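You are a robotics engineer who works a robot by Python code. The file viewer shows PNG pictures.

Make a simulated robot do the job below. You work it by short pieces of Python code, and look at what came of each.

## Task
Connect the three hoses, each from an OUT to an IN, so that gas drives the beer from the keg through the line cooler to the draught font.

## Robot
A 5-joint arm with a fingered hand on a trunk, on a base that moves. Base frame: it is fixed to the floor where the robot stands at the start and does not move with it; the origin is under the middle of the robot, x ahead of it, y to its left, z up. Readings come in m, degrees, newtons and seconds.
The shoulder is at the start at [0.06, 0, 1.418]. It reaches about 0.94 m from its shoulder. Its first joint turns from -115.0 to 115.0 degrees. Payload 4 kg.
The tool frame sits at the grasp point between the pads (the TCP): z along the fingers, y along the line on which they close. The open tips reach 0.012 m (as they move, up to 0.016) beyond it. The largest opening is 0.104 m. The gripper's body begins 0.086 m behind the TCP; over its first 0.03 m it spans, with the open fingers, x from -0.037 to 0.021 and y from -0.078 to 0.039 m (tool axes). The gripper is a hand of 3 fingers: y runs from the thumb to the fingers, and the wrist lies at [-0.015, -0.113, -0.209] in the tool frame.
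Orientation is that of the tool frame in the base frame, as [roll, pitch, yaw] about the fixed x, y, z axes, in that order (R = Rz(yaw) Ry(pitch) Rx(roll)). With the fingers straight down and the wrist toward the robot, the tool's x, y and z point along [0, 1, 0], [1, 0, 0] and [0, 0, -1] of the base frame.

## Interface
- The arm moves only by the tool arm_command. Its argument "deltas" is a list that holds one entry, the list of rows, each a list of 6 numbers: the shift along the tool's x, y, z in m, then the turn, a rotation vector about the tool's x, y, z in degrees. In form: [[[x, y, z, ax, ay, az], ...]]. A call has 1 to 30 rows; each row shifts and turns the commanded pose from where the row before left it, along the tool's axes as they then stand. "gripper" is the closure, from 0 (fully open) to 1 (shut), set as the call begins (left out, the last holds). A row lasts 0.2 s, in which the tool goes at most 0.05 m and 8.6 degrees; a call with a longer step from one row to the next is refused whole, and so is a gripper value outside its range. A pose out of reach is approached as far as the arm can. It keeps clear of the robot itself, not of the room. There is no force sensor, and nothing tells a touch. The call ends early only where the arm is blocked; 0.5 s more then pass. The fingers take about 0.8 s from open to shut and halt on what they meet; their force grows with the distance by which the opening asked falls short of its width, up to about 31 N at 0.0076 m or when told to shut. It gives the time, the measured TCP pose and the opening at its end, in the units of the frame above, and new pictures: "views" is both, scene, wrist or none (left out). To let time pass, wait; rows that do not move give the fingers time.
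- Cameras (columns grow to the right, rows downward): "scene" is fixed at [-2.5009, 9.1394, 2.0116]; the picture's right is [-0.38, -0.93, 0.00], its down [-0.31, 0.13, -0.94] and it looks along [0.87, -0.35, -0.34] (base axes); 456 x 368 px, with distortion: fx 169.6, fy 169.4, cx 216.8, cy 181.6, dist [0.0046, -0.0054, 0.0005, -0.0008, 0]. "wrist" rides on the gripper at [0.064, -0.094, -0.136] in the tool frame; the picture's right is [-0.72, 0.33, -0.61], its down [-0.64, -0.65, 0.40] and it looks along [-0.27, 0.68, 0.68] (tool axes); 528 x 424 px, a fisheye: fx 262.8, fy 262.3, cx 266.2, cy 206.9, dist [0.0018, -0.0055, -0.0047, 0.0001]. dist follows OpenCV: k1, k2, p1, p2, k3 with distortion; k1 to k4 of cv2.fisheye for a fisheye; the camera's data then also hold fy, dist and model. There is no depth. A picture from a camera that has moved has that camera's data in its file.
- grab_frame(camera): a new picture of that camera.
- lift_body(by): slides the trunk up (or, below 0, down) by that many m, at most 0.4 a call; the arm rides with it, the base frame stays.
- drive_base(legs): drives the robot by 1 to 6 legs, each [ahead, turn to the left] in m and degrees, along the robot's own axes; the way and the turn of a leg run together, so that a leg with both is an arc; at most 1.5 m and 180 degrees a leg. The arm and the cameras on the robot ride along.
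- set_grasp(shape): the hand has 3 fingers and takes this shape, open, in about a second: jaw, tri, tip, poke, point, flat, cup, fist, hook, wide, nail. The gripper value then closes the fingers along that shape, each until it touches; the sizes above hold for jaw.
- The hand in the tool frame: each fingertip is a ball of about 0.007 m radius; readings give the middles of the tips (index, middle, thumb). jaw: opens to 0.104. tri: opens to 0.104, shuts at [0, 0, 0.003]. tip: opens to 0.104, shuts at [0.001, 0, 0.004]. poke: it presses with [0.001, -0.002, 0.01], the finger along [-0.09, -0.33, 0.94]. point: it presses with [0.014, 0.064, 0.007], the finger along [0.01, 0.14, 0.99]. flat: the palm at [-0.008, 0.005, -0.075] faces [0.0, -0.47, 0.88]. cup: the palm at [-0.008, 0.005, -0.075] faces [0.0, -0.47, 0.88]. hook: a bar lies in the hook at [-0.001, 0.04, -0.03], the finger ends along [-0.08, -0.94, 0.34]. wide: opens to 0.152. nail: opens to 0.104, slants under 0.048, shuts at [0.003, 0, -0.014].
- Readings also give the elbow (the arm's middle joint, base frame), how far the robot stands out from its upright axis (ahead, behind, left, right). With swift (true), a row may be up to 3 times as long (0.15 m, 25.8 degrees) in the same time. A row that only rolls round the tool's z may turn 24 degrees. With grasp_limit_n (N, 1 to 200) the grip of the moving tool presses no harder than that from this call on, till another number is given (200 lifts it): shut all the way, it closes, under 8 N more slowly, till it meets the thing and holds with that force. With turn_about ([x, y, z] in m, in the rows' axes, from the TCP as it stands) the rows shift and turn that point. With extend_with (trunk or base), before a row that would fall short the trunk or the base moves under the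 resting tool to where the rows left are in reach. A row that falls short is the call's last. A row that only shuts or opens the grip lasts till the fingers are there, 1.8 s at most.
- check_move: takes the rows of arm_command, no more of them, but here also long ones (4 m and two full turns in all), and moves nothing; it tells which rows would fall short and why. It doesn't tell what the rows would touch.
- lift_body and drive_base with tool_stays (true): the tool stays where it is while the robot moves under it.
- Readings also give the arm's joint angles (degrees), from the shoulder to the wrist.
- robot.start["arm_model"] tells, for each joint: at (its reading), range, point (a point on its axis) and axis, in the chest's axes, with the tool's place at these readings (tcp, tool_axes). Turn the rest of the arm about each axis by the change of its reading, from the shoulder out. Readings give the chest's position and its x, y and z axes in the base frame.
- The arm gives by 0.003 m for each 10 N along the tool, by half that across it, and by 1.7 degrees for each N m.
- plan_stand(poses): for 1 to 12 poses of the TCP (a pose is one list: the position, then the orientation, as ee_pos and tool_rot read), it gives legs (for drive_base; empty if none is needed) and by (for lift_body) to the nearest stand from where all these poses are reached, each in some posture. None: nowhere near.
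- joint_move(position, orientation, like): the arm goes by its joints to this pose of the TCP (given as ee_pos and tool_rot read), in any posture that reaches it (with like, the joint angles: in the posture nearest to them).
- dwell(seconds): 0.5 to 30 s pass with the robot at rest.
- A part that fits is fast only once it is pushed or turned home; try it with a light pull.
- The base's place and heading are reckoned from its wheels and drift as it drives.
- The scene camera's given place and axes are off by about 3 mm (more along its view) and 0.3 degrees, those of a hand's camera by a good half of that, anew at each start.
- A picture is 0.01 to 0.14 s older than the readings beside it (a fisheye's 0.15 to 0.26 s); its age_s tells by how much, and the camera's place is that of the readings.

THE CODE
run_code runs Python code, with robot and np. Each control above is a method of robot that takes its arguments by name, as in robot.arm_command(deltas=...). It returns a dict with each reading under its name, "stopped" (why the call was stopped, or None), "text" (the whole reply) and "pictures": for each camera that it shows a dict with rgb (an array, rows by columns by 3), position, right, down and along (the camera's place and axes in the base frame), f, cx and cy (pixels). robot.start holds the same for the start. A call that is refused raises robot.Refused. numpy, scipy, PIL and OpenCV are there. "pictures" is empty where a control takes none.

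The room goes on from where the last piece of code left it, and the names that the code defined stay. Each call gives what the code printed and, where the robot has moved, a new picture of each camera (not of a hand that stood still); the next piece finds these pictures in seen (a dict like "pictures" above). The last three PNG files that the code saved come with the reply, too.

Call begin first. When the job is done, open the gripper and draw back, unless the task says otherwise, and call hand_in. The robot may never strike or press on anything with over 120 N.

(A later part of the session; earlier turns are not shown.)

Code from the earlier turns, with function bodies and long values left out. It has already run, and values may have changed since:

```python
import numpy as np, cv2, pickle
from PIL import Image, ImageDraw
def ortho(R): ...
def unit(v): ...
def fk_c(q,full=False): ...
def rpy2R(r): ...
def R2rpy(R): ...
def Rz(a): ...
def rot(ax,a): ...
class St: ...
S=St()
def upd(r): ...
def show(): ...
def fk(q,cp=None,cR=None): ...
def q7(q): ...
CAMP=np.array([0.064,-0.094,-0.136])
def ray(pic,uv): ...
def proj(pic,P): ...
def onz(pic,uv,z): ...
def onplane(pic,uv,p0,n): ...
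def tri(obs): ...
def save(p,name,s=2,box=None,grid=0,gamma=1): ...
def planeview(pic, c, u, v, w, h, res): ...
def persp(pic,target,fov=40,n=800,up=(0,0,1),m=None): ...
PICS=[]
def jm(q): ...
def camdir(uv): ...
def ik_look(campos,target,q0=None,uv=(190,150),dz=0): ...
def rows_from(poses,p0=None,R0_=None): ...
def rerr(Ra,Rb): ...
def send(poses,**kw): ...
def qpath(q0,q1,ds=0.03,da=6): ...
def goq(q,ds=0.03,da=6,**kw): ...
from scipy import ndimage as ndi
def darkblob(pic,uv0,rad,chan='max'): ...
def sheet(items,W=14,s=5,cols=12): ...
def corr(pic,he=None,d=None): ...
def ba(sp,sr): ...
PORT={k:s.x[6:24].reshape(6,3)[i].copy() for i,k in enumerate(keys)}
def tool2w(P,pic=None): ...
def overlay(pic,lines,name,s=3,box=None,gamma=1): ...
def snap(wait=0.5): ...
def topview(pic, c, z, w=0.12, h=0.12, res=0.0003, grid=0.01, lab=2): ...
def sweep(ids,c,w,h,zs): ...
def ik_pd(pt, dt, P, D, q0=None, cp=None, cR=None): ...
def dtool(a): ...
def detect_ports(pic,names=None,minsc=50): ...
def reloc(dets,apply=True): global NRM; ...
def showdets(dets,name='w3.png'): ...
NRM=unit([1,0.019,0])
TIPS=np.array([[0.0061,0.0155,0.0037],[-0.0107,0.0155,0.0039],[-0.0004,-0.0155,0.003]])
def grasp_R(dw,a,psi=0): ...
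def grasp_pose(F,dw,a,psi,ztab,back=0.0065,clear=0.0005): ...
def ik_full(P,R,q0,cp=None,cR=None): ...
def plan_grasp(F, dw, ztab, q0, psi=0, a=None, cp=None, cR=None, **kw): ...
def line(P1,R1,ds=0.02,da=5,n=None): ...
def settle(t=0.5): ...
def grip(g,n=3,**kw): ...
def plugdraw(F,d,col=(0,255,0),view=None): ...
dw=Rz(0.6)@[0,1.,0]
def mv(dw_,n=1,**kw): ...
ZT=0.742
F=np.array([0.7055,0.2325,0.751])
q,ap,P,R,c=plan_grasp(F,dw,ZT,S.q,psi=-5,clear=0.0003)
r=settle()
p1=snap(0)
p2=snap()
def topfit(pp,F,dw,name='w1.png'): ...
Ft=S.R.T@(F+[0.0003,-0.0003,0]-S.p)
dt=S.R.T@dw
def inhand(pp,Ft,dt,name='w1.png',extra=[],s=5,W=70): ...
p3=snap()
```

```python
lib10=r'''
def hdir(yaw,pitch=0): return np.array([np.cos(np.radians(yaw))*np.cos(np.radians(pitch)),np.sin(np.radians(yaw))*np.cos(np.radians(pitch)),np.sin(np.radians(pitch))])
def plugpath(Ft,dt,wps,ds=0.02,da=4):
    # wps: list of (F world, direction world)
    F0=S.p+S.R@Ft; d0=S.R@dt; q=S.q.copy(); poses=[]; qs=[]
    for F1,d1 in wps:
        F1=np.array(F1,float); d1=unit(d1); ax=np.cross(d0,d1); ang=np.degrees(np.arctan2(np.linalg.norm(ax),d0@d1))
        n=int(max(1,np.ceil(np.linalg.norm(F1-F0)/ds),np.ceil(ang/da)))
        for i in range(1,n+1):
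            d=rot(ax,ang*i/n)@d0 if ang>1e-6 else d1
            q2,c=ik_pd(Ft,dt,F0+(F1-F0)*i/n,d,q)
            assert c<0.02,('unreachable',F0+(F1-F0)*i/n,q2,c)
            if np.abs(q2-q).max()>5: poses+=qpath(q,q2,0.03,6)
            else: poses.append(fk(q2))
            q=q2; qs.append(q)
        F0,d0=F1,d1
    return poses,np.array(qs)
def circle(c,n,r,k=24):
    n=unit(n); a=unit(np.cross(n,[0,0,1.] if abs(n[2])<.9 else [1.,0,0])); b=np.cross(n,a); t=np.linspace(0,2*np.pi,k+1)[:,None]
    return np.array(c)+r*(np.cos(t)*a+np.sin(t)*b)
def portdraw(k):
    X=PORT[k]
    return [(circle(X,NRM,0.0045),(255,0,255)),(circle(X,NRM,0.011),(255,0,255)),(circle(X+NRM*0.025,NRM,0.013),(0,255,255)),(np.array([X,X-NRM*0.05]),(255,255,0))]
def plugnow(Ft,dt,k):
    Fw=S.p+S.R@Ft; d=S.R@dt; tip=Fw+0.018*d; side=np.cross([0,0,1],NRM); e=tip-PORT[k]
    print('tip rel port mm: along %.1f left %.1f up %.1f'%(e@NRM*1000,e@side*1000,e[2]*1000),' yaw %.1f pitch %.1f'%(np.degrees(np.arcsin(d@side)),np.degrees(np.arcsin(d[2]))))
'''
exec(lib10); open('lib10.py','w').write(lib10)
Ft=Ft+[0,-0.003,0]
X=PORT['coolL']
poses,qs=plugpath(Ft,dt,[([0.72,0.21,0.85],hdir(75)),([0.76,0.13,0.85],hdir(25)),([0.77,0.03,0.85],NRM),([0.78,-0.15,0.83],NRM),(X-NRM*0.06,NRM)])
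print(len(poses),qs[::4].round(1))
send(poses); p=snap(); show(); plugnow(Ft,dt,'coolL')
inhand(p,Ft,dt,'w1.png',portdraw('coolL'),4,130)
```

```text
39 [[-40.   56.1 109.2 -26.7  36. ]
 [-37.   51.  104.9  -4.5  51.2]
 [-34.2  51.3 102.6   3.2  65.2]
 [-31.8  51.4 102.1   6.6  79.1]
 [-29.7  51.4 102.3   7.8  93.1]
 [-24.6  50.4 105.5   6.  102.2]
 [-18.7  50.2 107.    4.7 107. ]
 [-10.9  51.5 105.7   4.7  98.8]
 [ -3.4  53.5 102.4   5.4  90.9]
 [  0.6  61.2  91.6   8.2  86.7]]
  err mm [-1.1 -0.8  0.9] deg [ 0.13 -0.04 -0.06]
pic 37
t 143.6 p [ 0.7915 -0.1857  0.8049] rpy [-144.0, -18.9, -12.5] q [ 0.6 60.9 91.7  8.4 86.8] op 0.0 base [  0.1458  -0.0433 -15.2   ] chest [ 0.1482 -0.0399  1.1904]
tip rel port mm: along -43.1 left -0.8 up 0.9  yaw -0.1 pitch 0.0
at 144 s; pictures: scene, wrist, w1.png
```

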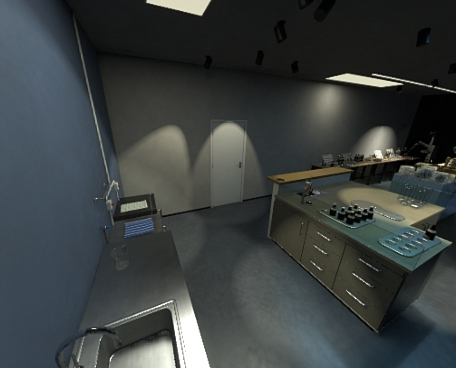

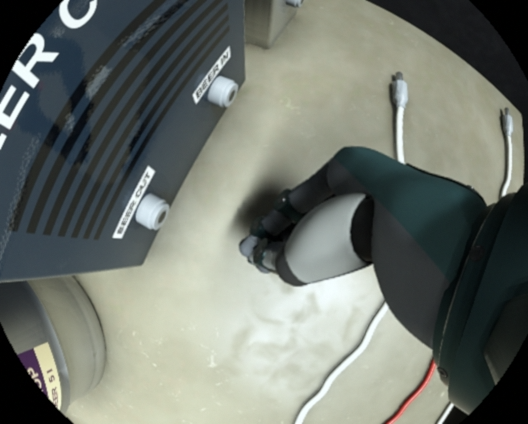

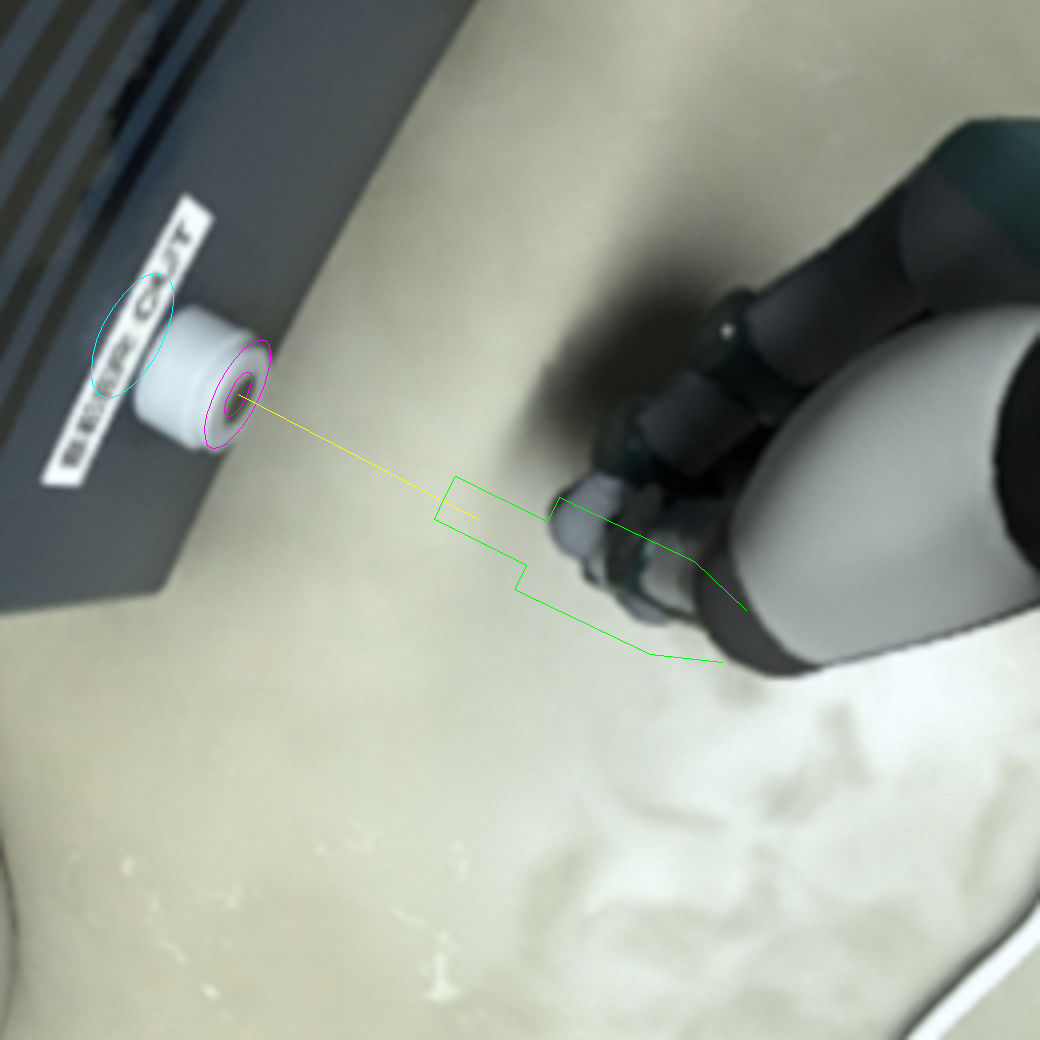

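```python
mv([-0.08,0.03,0.06],5,gripper=0.3)
goq([-30,42,122,-5,30]); p=snap()
Image.fromarray(topview(p,(0.66,0.08),0.748,0.6,0.45,0.0006,0.05,1)).save('w1.png')
```

```text
err mm [ 3.   2.3 -3.8] deg [-0.03  0.38 -0.19]
t 148.7 p [0.638  0.0907 0.8551] rpy [-161.0, -10.2, 76.1] q [-30.3  43.  120.6  -4.1  30.5] op 0.0734 base [  0.1458  -0.0433 -15.2   ] chest [ 0.1483 -0.0398  1.1904]
pic 38
at 149 s; pictures: scene, wrist, w1.png
```

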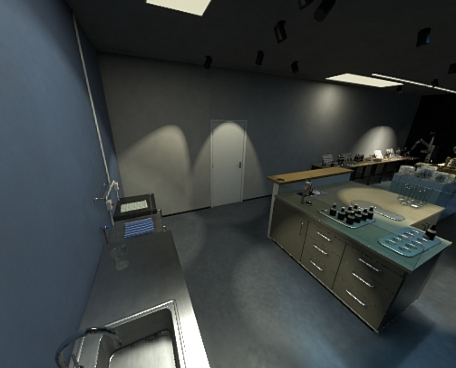

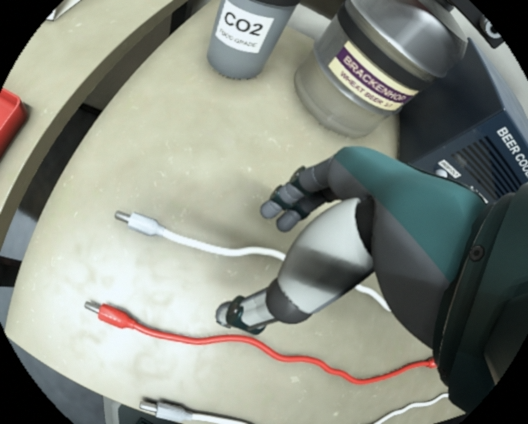

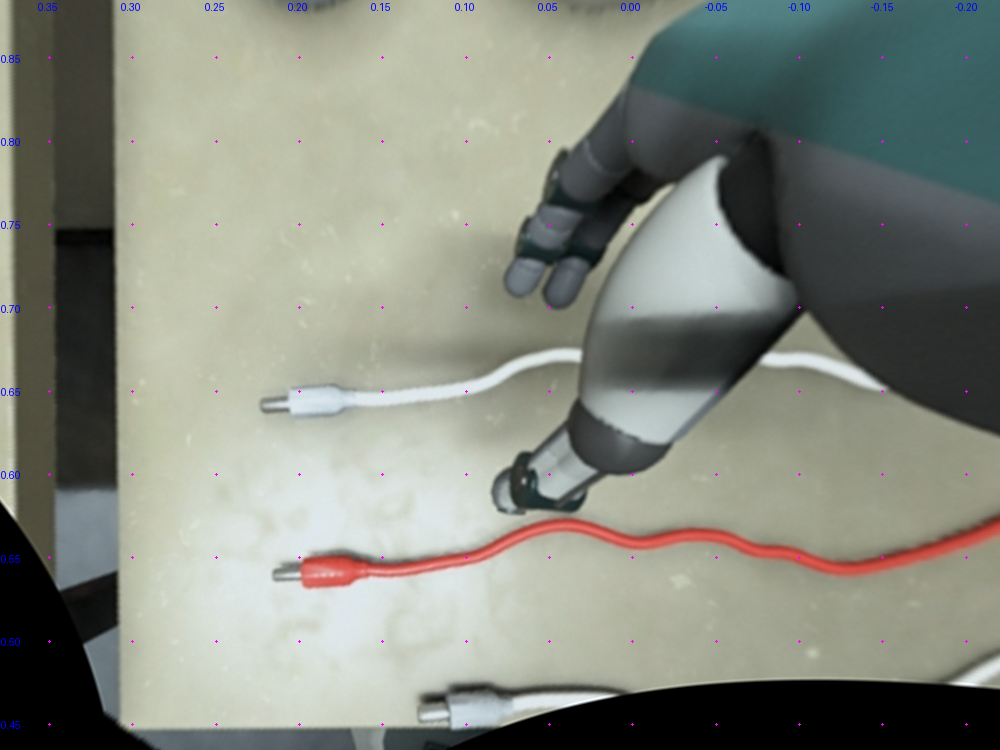

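```python
print('w1R now',onz(corr(PICS[37]),[(397,73),(399,82),(400,108)],0.751))
F=np.array([0.6425,0.2055,0.751]); dw=hdir(93)
q,ap,P,R,c=plan_grasp(F,dw,ZT,[-40,60,100,-20,20],psi=-5,clear=0.0003); print(q,ap,P,c)
goq(ik_full(P+[0,0,0.06],R,q)[0],gripper=0.62)
send(line(P+[0,0,0.015],R)); p=snap()
Image.fromarray(np.hstack([topview(p,F[:2],0.751,0.1,0.1,0.00016,0.005)])).save('w1.png')
```

```text
w1R now [[ 0.7307 -0.4529  0.751 ]
 [ 0.725  -0.4395  0.751 ]
 [ 0.7148 -0.4006  0.751 ]]
[-41.3884  66.5693 116.039  -48.876   29.2643] (np.float64(20.755622151785598), -5) [0.6429 0.192  0.7554] 1.1462924650846032e-13
  err mm [-1.2 -3.2 -2. ] deg [-0.4   0.29 -0.07]
t 150.8 p [0.6417 0.1888 0.8134] rpy [175.0, -20.3, 94.7] q [-41.2  56.  122.5 -44.4  29. ] op 0.0391 base [  0.1458  -0.0433 -15.2   ] chest [ 0.1482 -0.0398  1.1904]
  err mm [ 1.3  1.8 -0.9] deg [-0.18  0.03  0.32]
pic 39
at 152 s; pictures: scene, wrist, w1.png
```

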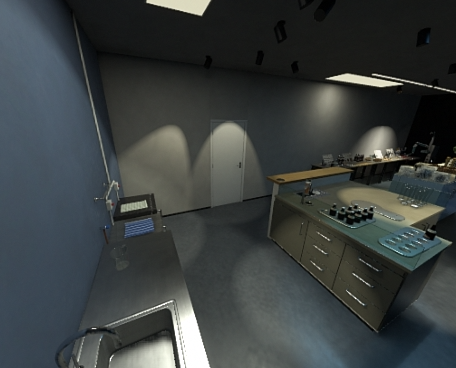

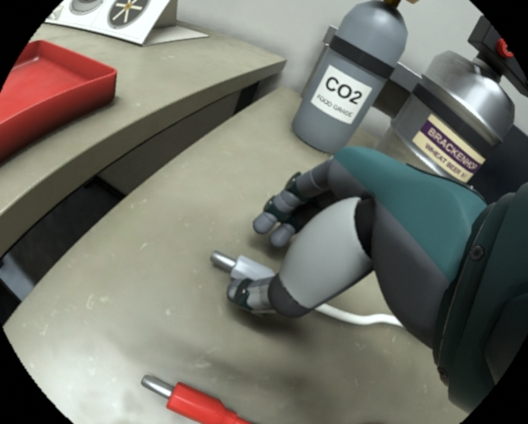

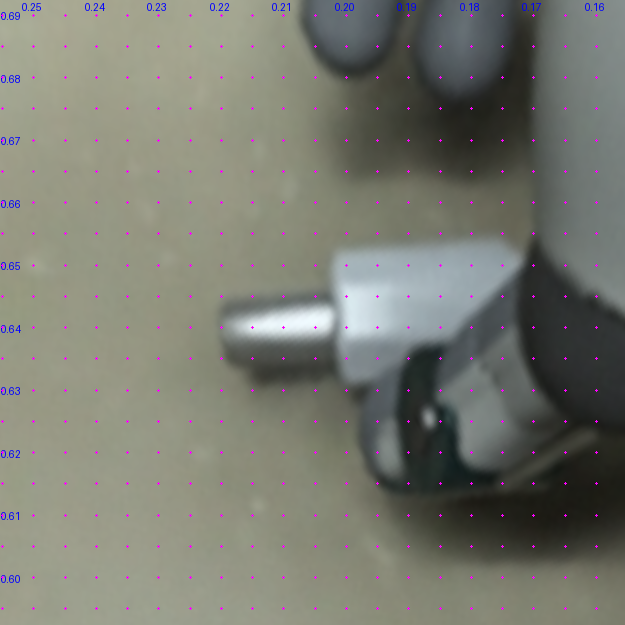

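```python
def dograsp(F,dw,psi=-5,a=None,back=0.0065,ztab=None,clear=0.0,force=200):
    q,ap,P,R,c=plan_grasp(F,dw,ztab or ZT,S.q,psi=psi,a=a,clear=clear,back=back); print('grasp',q.round(1),np.round(ap,1),P,round(c,4),'tips over axis',((P+TIPS@R.T)[:,2]-F[2])*1000)
    assert c<0.05
    send(line(P+[0,0,0.005],R,da=2,ds=0.006),gripper=0.68); settle()
    send(line(P,R,ds=0.003)); r=settle(); print('off',(S.p-P)*1000,'tips z',tool2w(r['fingertips'])[:,2])
    p1=snap(0)
    grip(1,5,grasp_limit_n=6); grip(1,4,grasp_limit_n=force); p2=snap()
    return p1,p2,S.R.T@(F-S.p),S.R.T@dw
F=np.array([0.6412,0.2015,0.751]); dw=hdir(94)
p1,p2,Ft,dt=dograsp(F,dw)
mv([0,0,0.015],3); p3=snap(); print(S.op,S.r['fingertips'])
p4=snap(8); print(S.op,S.r['fingertips'])
def row(pp,name='w1.png',W=45,s=4,extra=[]): Image.fromarray(np.hstack([np.array(inhand(p,Ft,dt,None,extra,s,W)) for p in pp])).save(name)
row([p1,p2,p3,p4])
```

```text
grasp [-41.1  66.3 116.3 -48.4  27.6] [19.4 -5. ] [0.6418 0.188  0.7549] 0.0 tips over axis [ 3.7606 -2.     -0.4398]
  err mm [-0.4  0.2  1.8] deg [ 0.12  0.11 -0.03]
  err mm [ 0.5 -0.9 -0.2] deg [ 0.02  0.1  -0.13]
off [ 0.4772 -0.8267 -0.5618] tips z [0.7554 0.7485 0.7493]
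pic 40
opening 0.0152 [ 0.0065  0.0111  0.0044 -0.0115  0.013   0.0033  0.0001 -0.0167  0.0026]
opening 0.0105 [ 0.0049  0.0096  0.0044 -0.0107  0.0124  0.005   0.0001 -0.0149  0.0018]
pic 41
pic 42
0.01 [[0.0049, 0.0096, 0.0044], [-0.0115, 0.0116, 0.0024], [0.0001, -0.0149, 0.0018]]
pic 43
0.01 [[0.0049, 0.0096, 0.0044], [-0.0115, 0.0116, 0.0024], [0.0001, -0.0149, 0.0018]]
at 168 s; pictures: scene, wrist, w1.png
```

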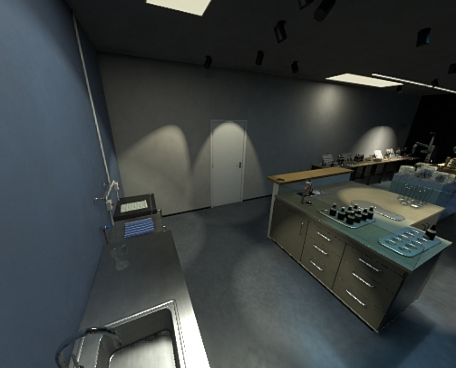

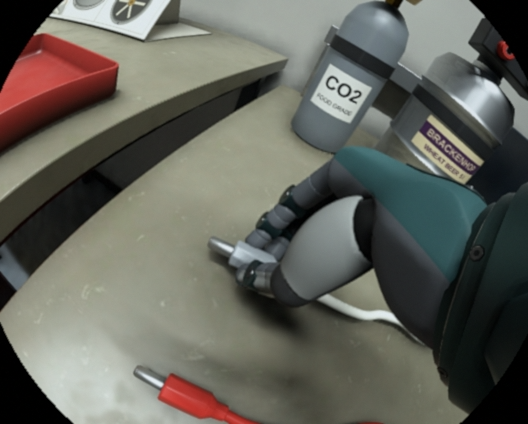

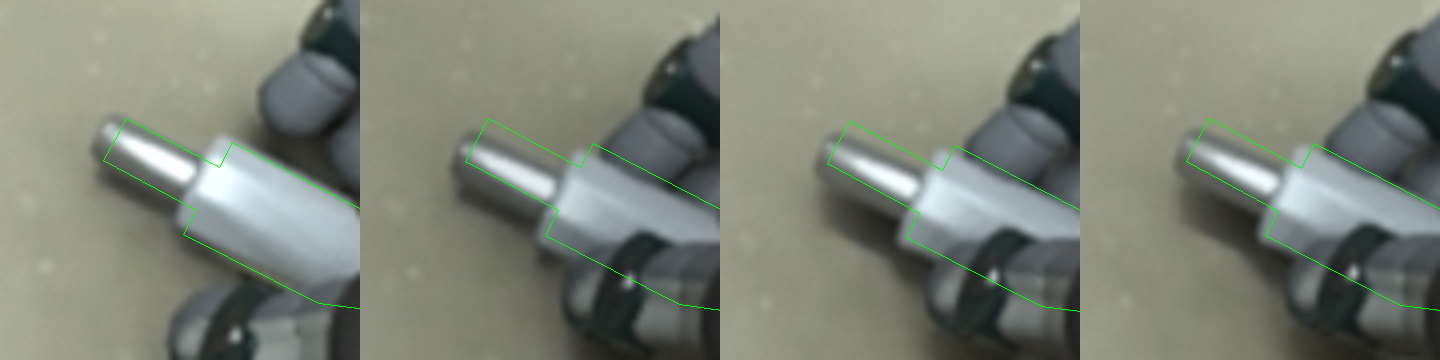

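```python
Ft=Ft+dt*0.0018+[0,-0.0012,0]
pp=[p4]
for Fw,yaw in [([0.655,0.195,0.775],80),([0.675,0.185,0.775],65),([0.70,0.17,0.775],50)]:
    poses,qs=plugpath(Ft,dt,[(Fw,hdir(yaw))],ds=0.01,da=2); send(poses); pp.append(snap()); print(S.op,S.r['fingertips'],S.q)
row(pp,W=45)
Image.fromarray(np.hstack([p['rgb'] for p in pp[1:]])).save('w2.png')
```

```text
err mm [ 0.7 -0.6 -1.6] deg [-0.11 -0.15  0.09]
pic 44
0.0099 [[0.0049, 0.0096, 0.0044], [-0.0115, 0.0116, 0.0024], [-0.0008, -0.015, 0.0023]] [-39.2  58.7 111.5 -19.2  42.4]
  err mm [-0.3 -0.9  0.6] deg [ 0.01 -0.    0.  ]
pic 45
0.0096 [[0.0048, 0.0091, 0.004], [-0.0115, 0.0116, 0.0024], [-0.0008, -0.015, 0.0023]] [-37.2  58.8 106.5  -6.9  56.9]
  err mm [-0.5  1.6  0.6] deg [ 0.12  0.22 -0.43]
pic 46
0.0101 [[0.0075, 0.0098, 0.0036], [-0.0121, 0.0117, 0.0031], [0.0, -0.0154, 0.0022]] [-35.   59.8 102.4  -0.3  70.9]
at 175 s; pictures: scene, wrist, w1.png, w2.png
```

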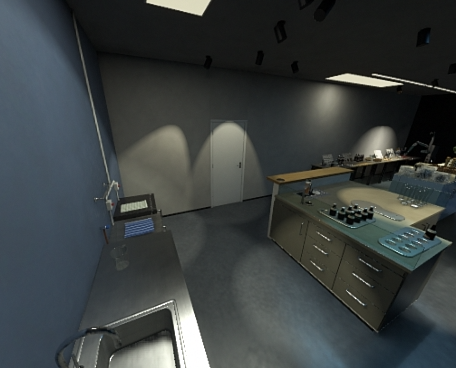

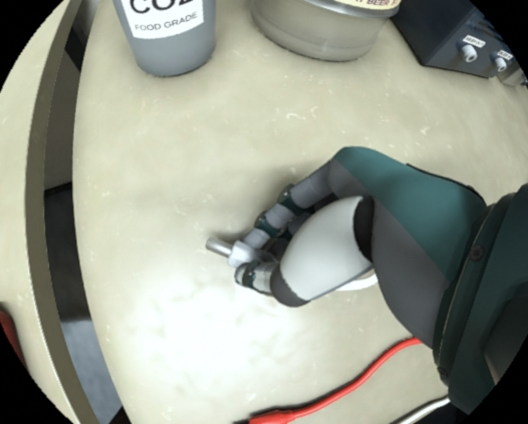

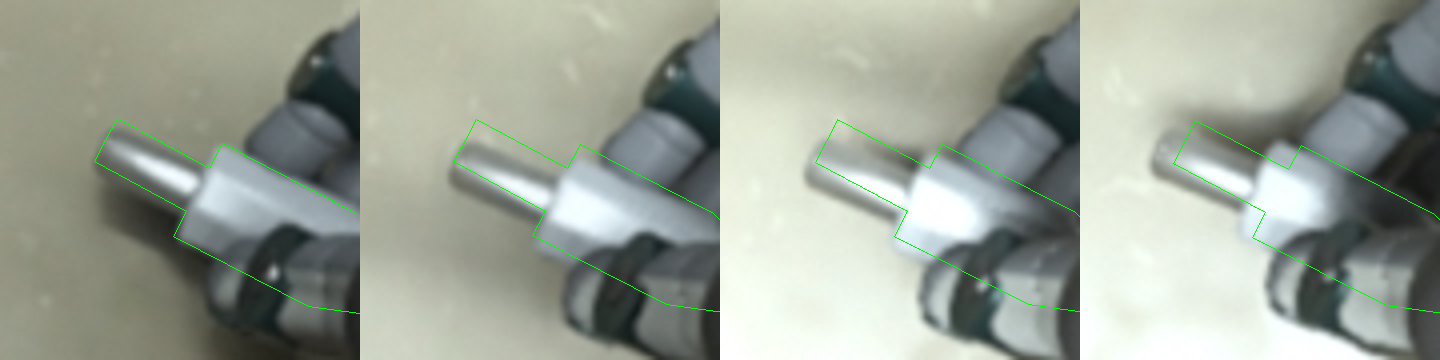

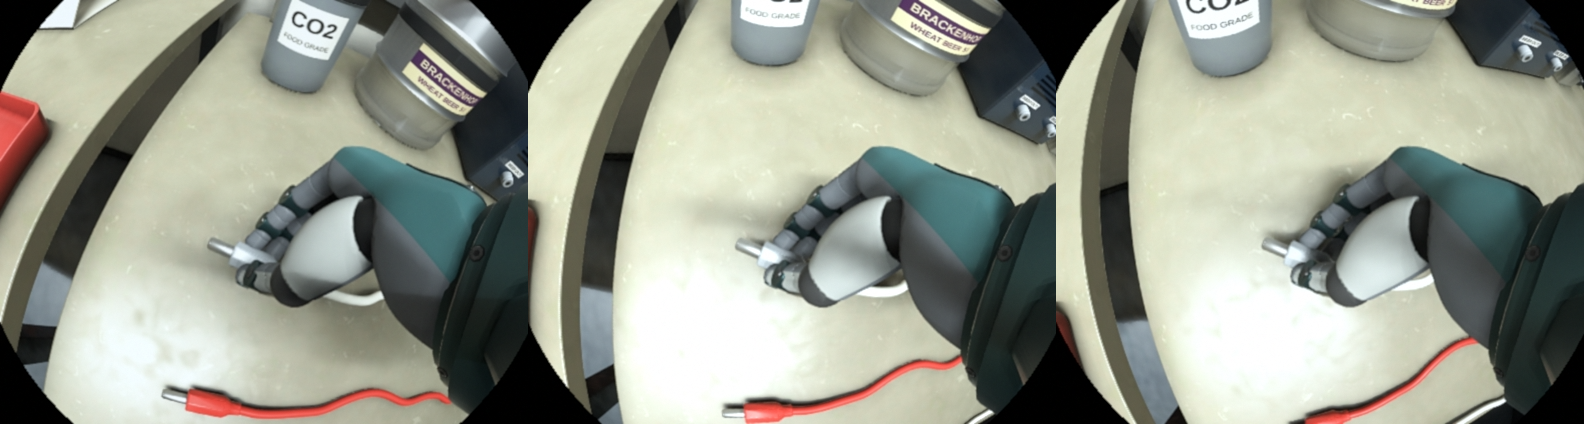

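```python
pp=[pp[-1]]
for Fw,yaw in [([0.73,0.155,0.775],35),([0.76,0.135,0.775],20),([0.785,0.11,0.775],3)]:
    poses,qs=plugpath(Ft,dt,[(Fw,hdir(yaw))],ds=0.01,da=2); send(poses); pp.append(snap()); print(S.op,S.r['fingertips'],S.q)
    if S.op<0.005: break
row(pp,W=45)
Image.fromarray(np.hstack([p['rgb'] for p in pp[1:]])).save('w2.png')
```

```text
err mm [-1.2 -0.8  1. ] deg [-0.02  0.08  0.11]
pic 47
0.0105 [[0.0075, 0.0098, 0.0036], [-0.0119, 0.0137, 0.0029], [-0.0011, -0.0142, 0.0013]] [-32.8  61.1  98.6   3.9  83.9]
  err mm [ 0.7 -0.9  0.9] deg [ 0.11 -0.27 -0.12]
pic 48
0.0106 [[0.0075, 0.0098, 0.0036], [-0.0124, 0.012, 0.0023], [0.0003, -0.0143, 0.002]] [-30.7  62.7  94.8   6.6  97.4]
  err mm [ 0.8  1.  -0.3] deg [-0.   -0.02  0.07]
pic 49
0.0099 [[0.0074, 0.0095, 0.0043], [-0.0114, 0.0116, 0.0043], [0.0002, -0.0151, 0.0034]] [-28.8  63.7  92.8   7.6 112.9]
at 183 s; pictures: scene, wrist, w1.png, w2.png
```

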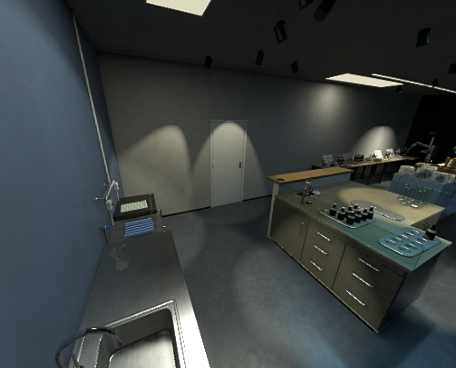

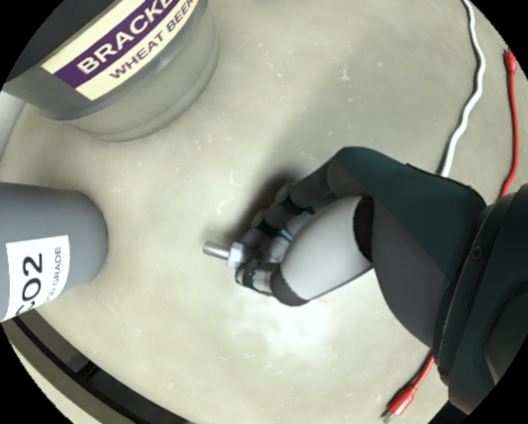

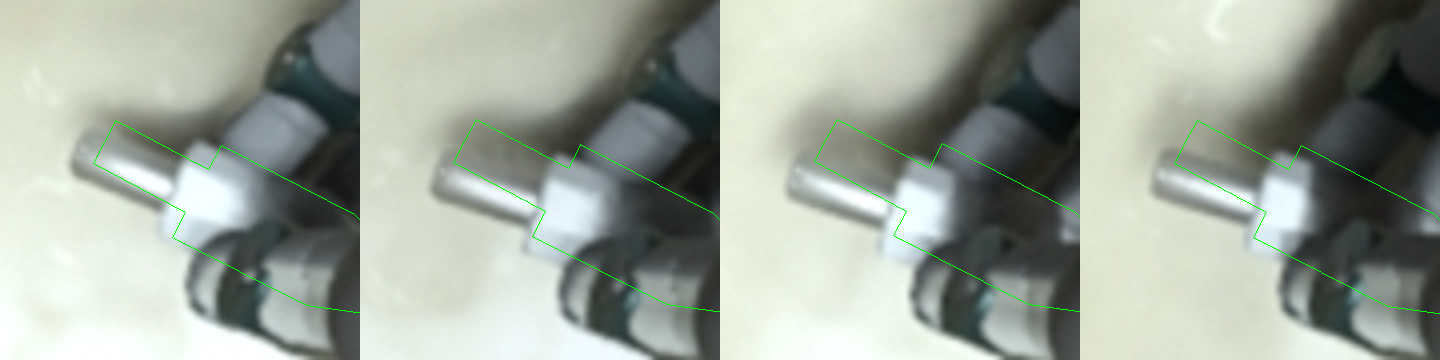

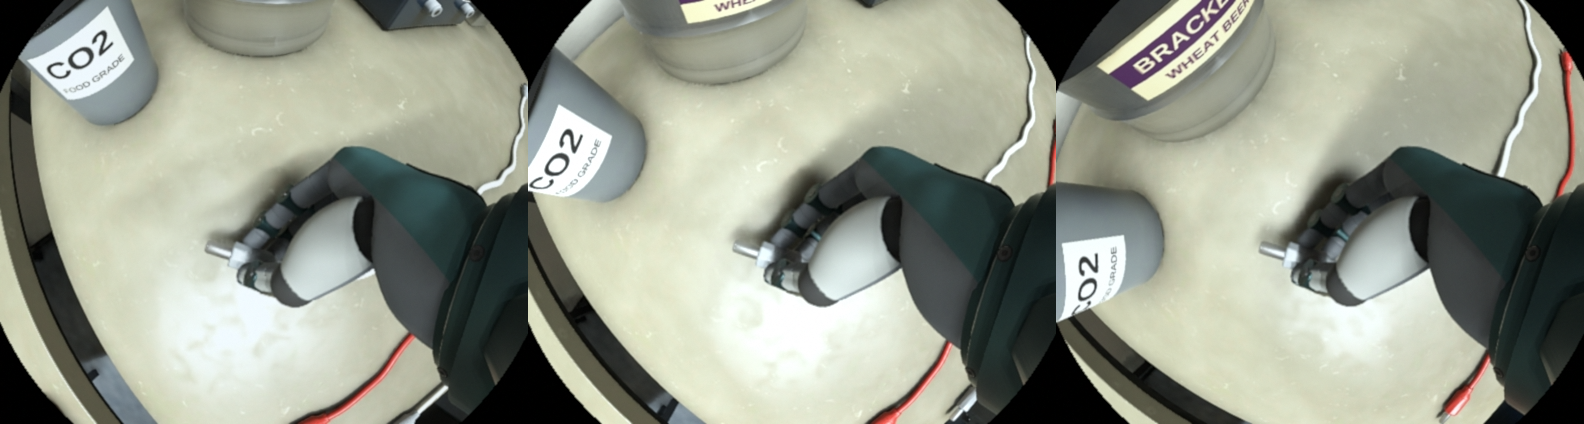

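```python
ims=[np.array(save(PICS[i],None,9,(195,222,265,287))) for i in (40,43,46,49)]
Image.fromarray(np.vstack([np.hstack(ims[:2]),np.hstack(ims[2:])])).save('w1.png')
Image.fromarray(topview(corr(PICS[49]),(0.66,-0.1),0.747,0.8,0.5,0.0008,0.05,1)).save('w2.png')
```

```text
at 183 s; pictures: w1.png, w2.png
```

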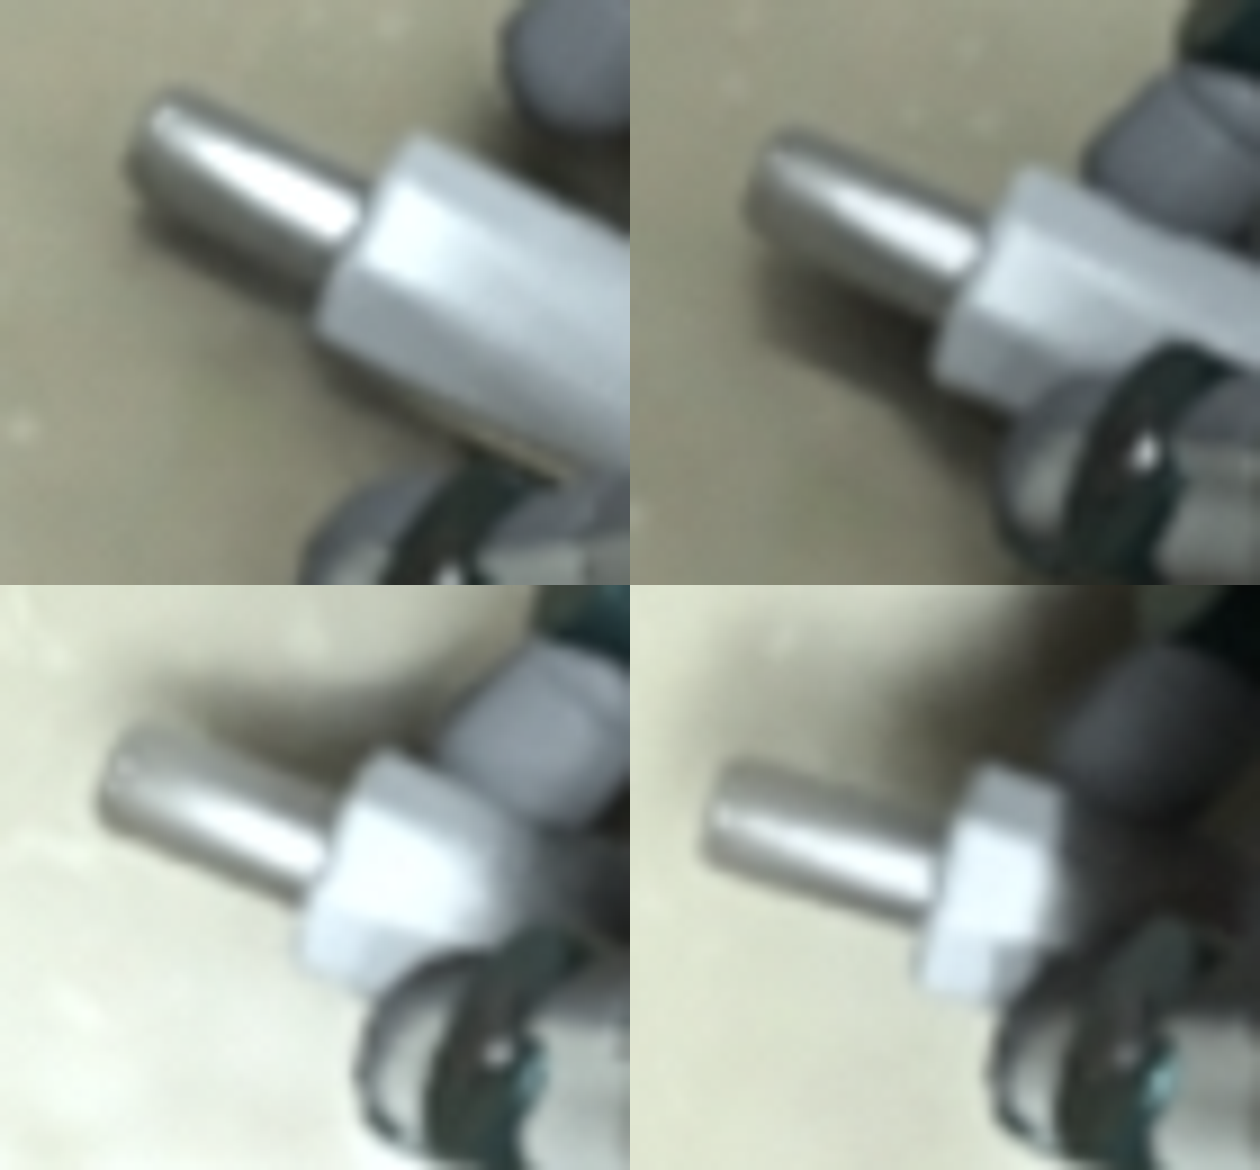

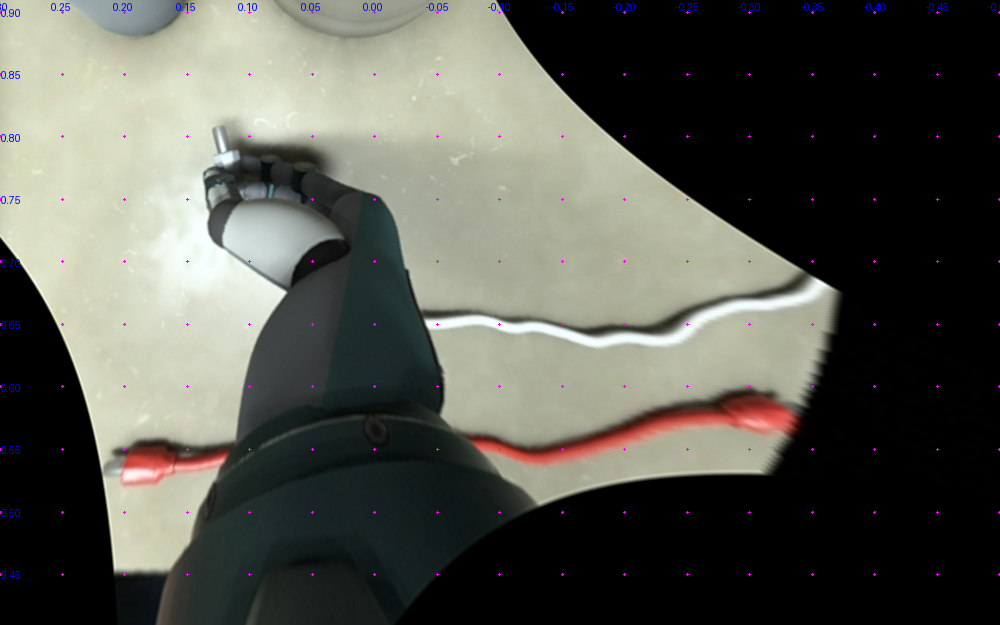

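```python
pp=[pp[-1]]
for Fw,yaw in [([0.78,0.06,0.778],15),([0.775,0.0,0.778],20),([0.775,-0.06,0.778],20)]:
    poses,qs=plugpath(Ft,dt,[(Fw,hdir(yaw))],ds=0.01,da=2); send(poses); pp.append(snap()); print(S.op,S.r['fingertips'],S.q)
    if S.op<0.005: break
row(pp,W=45)
Image.fromarray(np.hstack([p['rgb'] for p in pp[1:]])).save('w2.png')
```

```text
err mm [-0.5 -0.9  2.4] deg [ 0.08 -0.11 -0.14]
pic 50
0.0096 [[0.0086, 0.0089, 0.004], [-0.0116, 0.0115, 0.0029], [0.0006, -0.0145, 0.0023]] [-23.   62.   95.2   7.   94.6]
  err mm [-1.   1.4  0.5] deg [ 0.13 -0.02 -0.28]
pic 51
0.0 [[0.0069, 0.004, 0.0036], [-0.0103, 0.0045, 0.0029], [0.0011, -0.0075, 0.0041]] [-16.6  61.2  97.5   4.9  82.9]
at 187 s; pictures: scene, wrist, w1.png, w2.png
```

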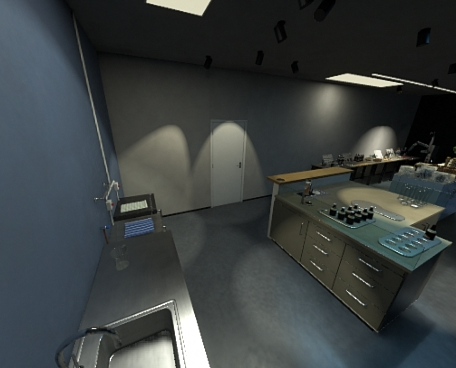

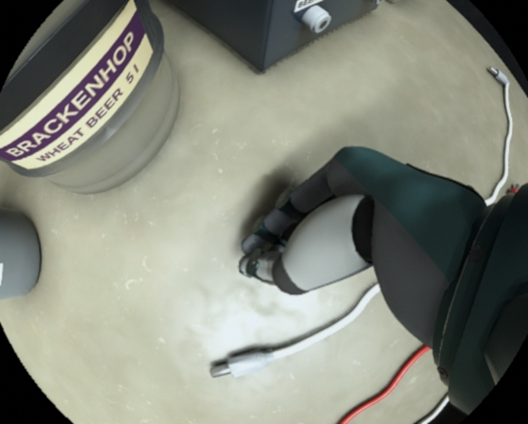

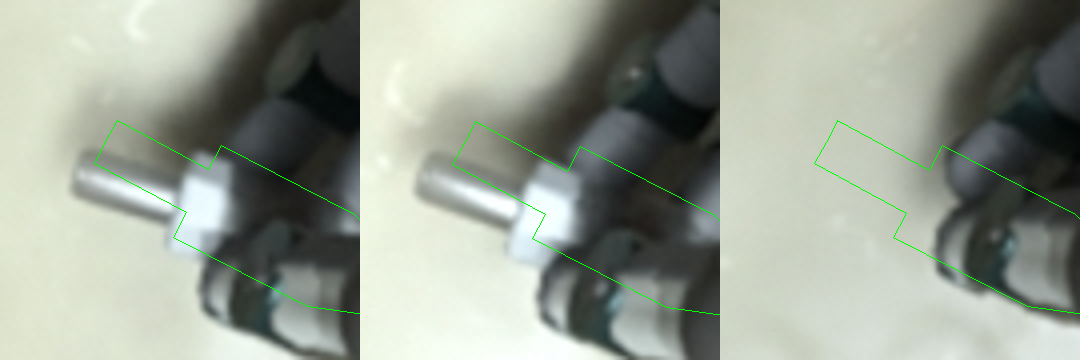

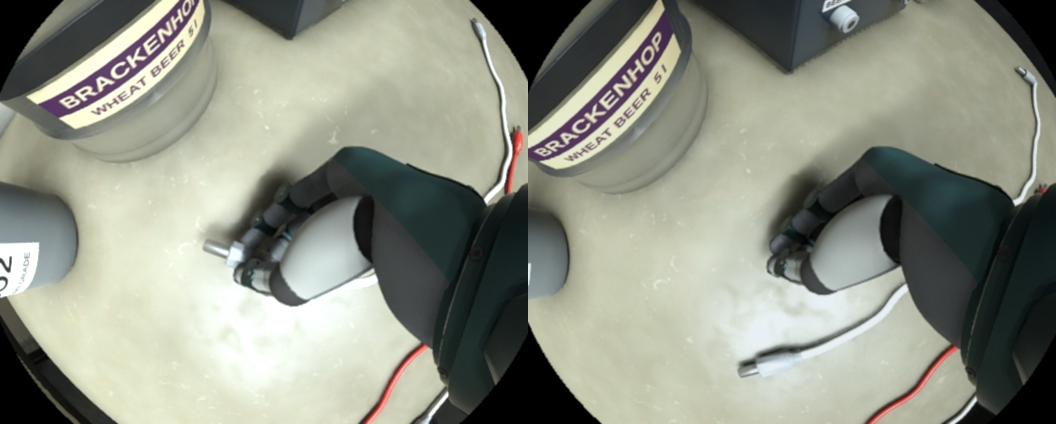

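```python
mv([-0.06,0,0.12],5,gripper=0.6)
q2,c=ik_pd(np.zeros(3),dtool(0),[0.56,-0.12,0.98],[1,0,0],S.q); print(q2,c)
goq(q2); p=snap()
def overview(p,name='w1.png',c=(0.66,-0.14),w=1.0,h=0.52,z=0.747):
    Image.fromarray(topview(p,c,z,w,h,0.0008,0.05,1)).save(name)
overview(p)
```

```text
[  1.072   17.9439 131.4443  30.5882  73.6107] 2.250103793308913e-14
  err mm [-0.7  5.6  2.4] deg [-0.09 -0.4  -0.4 ]
t 190.8 p [ 0.5593 -0.1144  0.9824] rpy [-143.1, -0.4, -0.4] q [  0.2  17.1 131.9  30.6  74.7] op 0.0418 base [  0.1458  -0.0433 -15.2   ] chest [ 0.1484 -0.0398  1.1904]
pic 52
at 191 s; pictures: scene, wrist, w1.png
```

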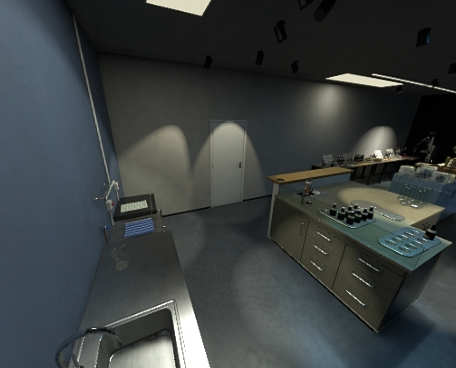

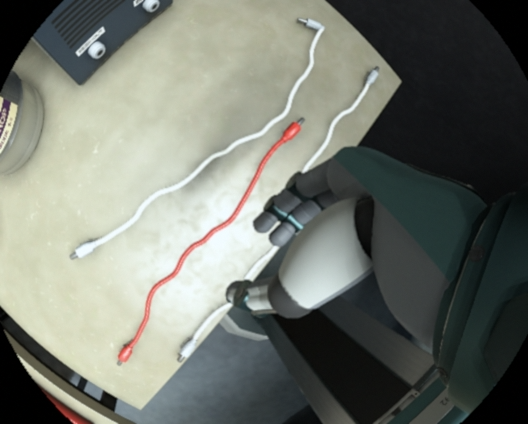

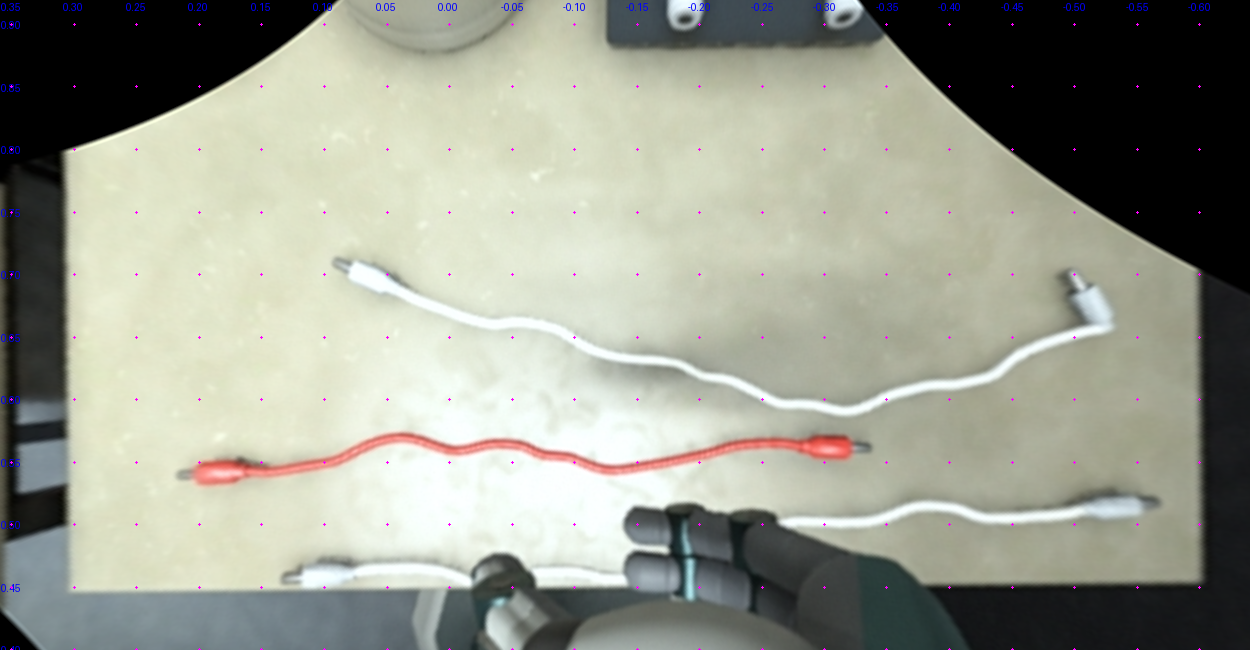

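```python
r=upd(robot.drive_base(legs=[[0,105],[0.11,0],[0,-75]])); show()
pics=[]
def lookq(cpos,t,q0,uv=(190,150)):
    q,c=ik_look(cpos,t,q0,uv=uv); p,R=fk(q); print('look',q.round(1),round(c,3),'tcp',p,'cam',p+R@CAMP); return q
qs=[lookq([0.56,0.12,1.04],[0.86,0.1,1.02],[5,30,135,-60,-50]),lookq([0.57,-0.06,0.95],[0.87,-0.15,0.88],[35,45,125,-60,-60])]
```

```text
t 200.2 p [0.533  0.2208 0.9818] rpy [-143.1, -0.5, 31.3] q [  0.3  17.2 132.   30.5  74.6] op 0.0418 base [ 0.1389  0.0666 16.3   ] chest [0.1444 0.0673 1.1893]
look [ 23.9  40.6 139.8 -79.4   9.7] 0.0 tcp [0.7092 0.0376 0.9912] cam [0.56 0.12 1.04]
look [ 41.4  47.  127.7 -72.  -52.7] 0.0 tcp [ 0.7066 -0.1726  0.9593] cam [ 0.57 -0.06  0.95]
at 200 s; pictures: scene, wrist
```

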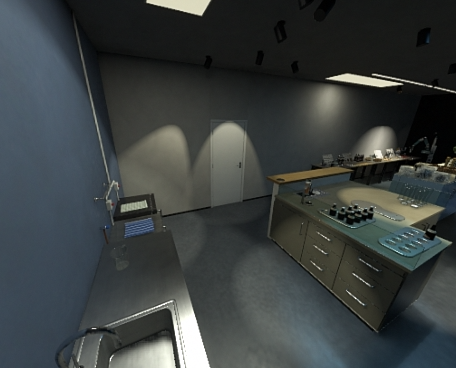

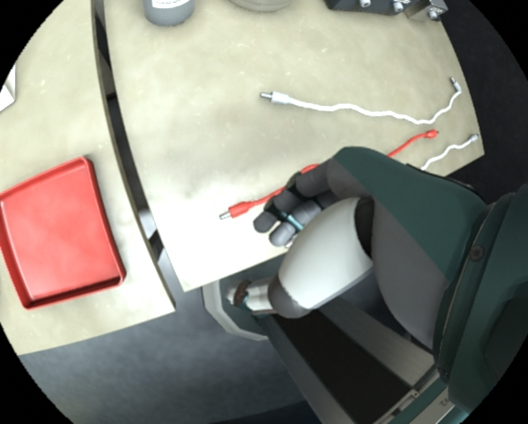

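```python
def detect_wide(p,names=None):
    # coarse search for a common pixel shift, then the fine detector
    best=None
    for dx in np.arange(-0.03,0.031,0.01):
        for dy in np.arange(-0.03,0.031,0.006):
            pq=dict(p); pq['position']=p['position']-[dx,dy,0]
            a=np.array(p['rgb']).astype(np.float32).max(2); sc=0
            for k in (names or PORT):
                X=PORT[k]; 
                if unit(X-pq['position'])[0]<0.5: continue
                u=proj(pq,X); 
                if not(10<u[0]<518 and 10<u[1]<414): continue
                ring=proj(pq,circle(X,NRM,0.008,12)); f=lambda uv: ndi.map_coordinates(a,[uv[...,1].ravel(),uv[...,0].ravel()],order=1)
                sc+=max(0,np.percentile(f(ring),25)-f(u)[0])
            if best is None or sc>best[0]: best=(sc,dx,dy)
    pq=dict(p); pq['position']=p['position']-[best[1],best[2],0]
    return [(k,p,u,sc,proj(p,PORT[k])) for k,_,u,sc,uv in detect_ports(pq,names)]
pics=[]
for q in (qs[0],[14,38,135,-65,-70],qs[1]):
    print(fk(q)[0]); goq(q); pics.append(snap())
dets=sum([detect_wide(p) for p in pics],[]); showdets(dets); reloc(dets,False)
```

```text
[0.7092 0.0376 0.9912]
  err mm [ 1.5 -1.9 -0.2] deg [ 0.09  0.19 -0.1 ]
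t 204.6 p [0.7107 0.0357 0.991 ] rpy [138.4, -9.6, 80.4] q [ 24.1  40.5 139.3 -78.6   9.9] op 0.0418 base [ 0.1389  0.0666 16.4   ] chest [0.1445 0.0672 1.1893]
pic 53
[0.7372 0.0783 0.9885]
  err mm [-0.1  0.3  1.6] deg [-0.03 -0.36  0.07]
t 208.4 p [0.7371 0.0786 0.9901] rpy [170.0, 63.6, 132.3] q [ 14.   38.2 134.8 -65.3 -70.1] op 0.0418 base [ 0.1389  0.0666 16.4   ] chest [0.1445 0.0671 1.1893]
pic 54
[ 0.707  -0.1719  0.9592]
  err mm [-0.2  1.1  1. ] deg [-0.1  -0.01  0.17]
t 211.1 p [ 0.7068 -0.1708  0.9602] rpy [147.4, 51.0, 81.3] q [ 41.2  47.1 127.6 -72.1 -52.7] op 0.0418 base [ 0.1389  0.0666 16.4   ] chest [0.1446 0.0673 1.1893]
pic 55
reloc mm [-3.1339  7.0493 -0.5988] deg 0.58 res px [-0.4 -0.3 -0.4 -0.1 -0.3  0.2 -0.9 -0.2 -0.1  0.2  0.   0.1 -0.  -0.2  0.5  0.4  0.3  0.4  0.3  0.3  0.3  0.4]
at 212 s; pictures: scene, wrist, w3.png
```

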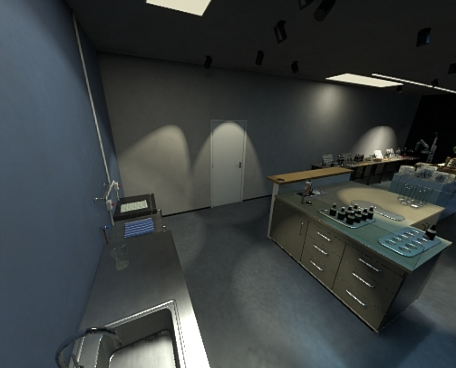

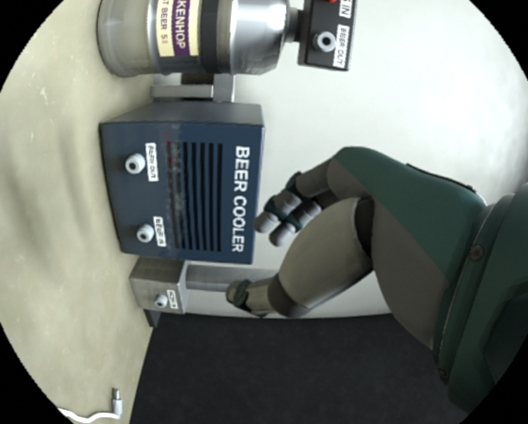

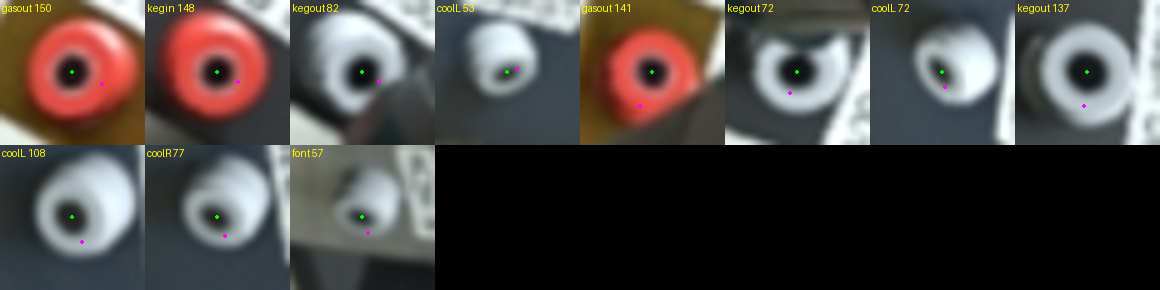

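```python
reloc(dets); print(PORT,NRM)
F=np.array([0.537,0.204,0.751]); dw=hdir(94.5)
q,ap,P,R,c=plan_grasp(F,dw,ZT,[0,60,120,-40,10],psi=-2,clear=0.0003); print(q,ap,P,c)
goq([15,35,135,-35,0],gripper=0.6)
qa,c=ik_full(P+[0,0,0.06],R,q); print(qa,c)
goq(qa)
send(line(P+[0,0,0.015],R)); p=snap()
Image.fromarray(np.hstack([topview(p,F[:2],0.751,0.1,0.1,0.00016,0.005)])).save('w1.png')
```

```text
reloc mm [-3.1339  7.0493 -0.5988] deg 0.58 res px [-0.4 -0.3 -0.4 -0.1 -0.3  0.2 -0.9 -0.2 -0.1  0.2  0.   0.1 -0.  -0.2  0.5  0.4  0.3  0.4  0.3  0.3  0.3  0.4]
{'gasout': array([0.8556, 0.202 , 1.022 ]), 'kegin': array([0.8586, 0.0545, 1.0218]), 'kegout': array([ 0.8597, -0.0094,  1.0218]), 'coolL': array([ 0.8647, -0.1718,  0.8008]), 'coolR': array([ 0.8677, -0.2823,  0.8003]), 'font': array([ 0.871 , -0.4383,  0.8002])} [0.9997 0.024  0.    ]
[  2.3302  65.1051 136.8223 -61.5724  11.9776] (np.float64(7.613905784039638), -2) [0.5379 0.191  0.754 ] 1.9365847962233795e-13
  err mm [-0.3 -0.6  1.9] deg [-0.21  0.29  0.02]
t 214.1 p [0.6664 0.1099 0.9136] rpy [172.3, 0.2, 91.4] q [ 15.2  34.9 134.6 -34.1  -0.3] op 0.0418 base [ 0.1389  0.0666 16.4   ] chest [0.1443 0.0675 1.1893]
[  2.3646  52.6094 144.1428 -56.3962  11.9604] 0.035738404660112286
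  err mm [ 0.5 -0.5 -1.4] deg [-0.05 -0.38  0.  ]
t 215.9 p [0.5384 0.1905 0.8126] rpy [177.6, -7.5, 94.8] q [  2.5  53.3 143.7 -57.   11.8] op 0.0418 base [ 0.1389  0.0666 16.4   ] chest [0.1446 0.0674 1.1893]
  err mm [ 0.6  0.6 -0.8] deg [ 0.29  0.04 -0.16]
pic 56
at 217 s; pictures: scene, wrist, w1.png
```

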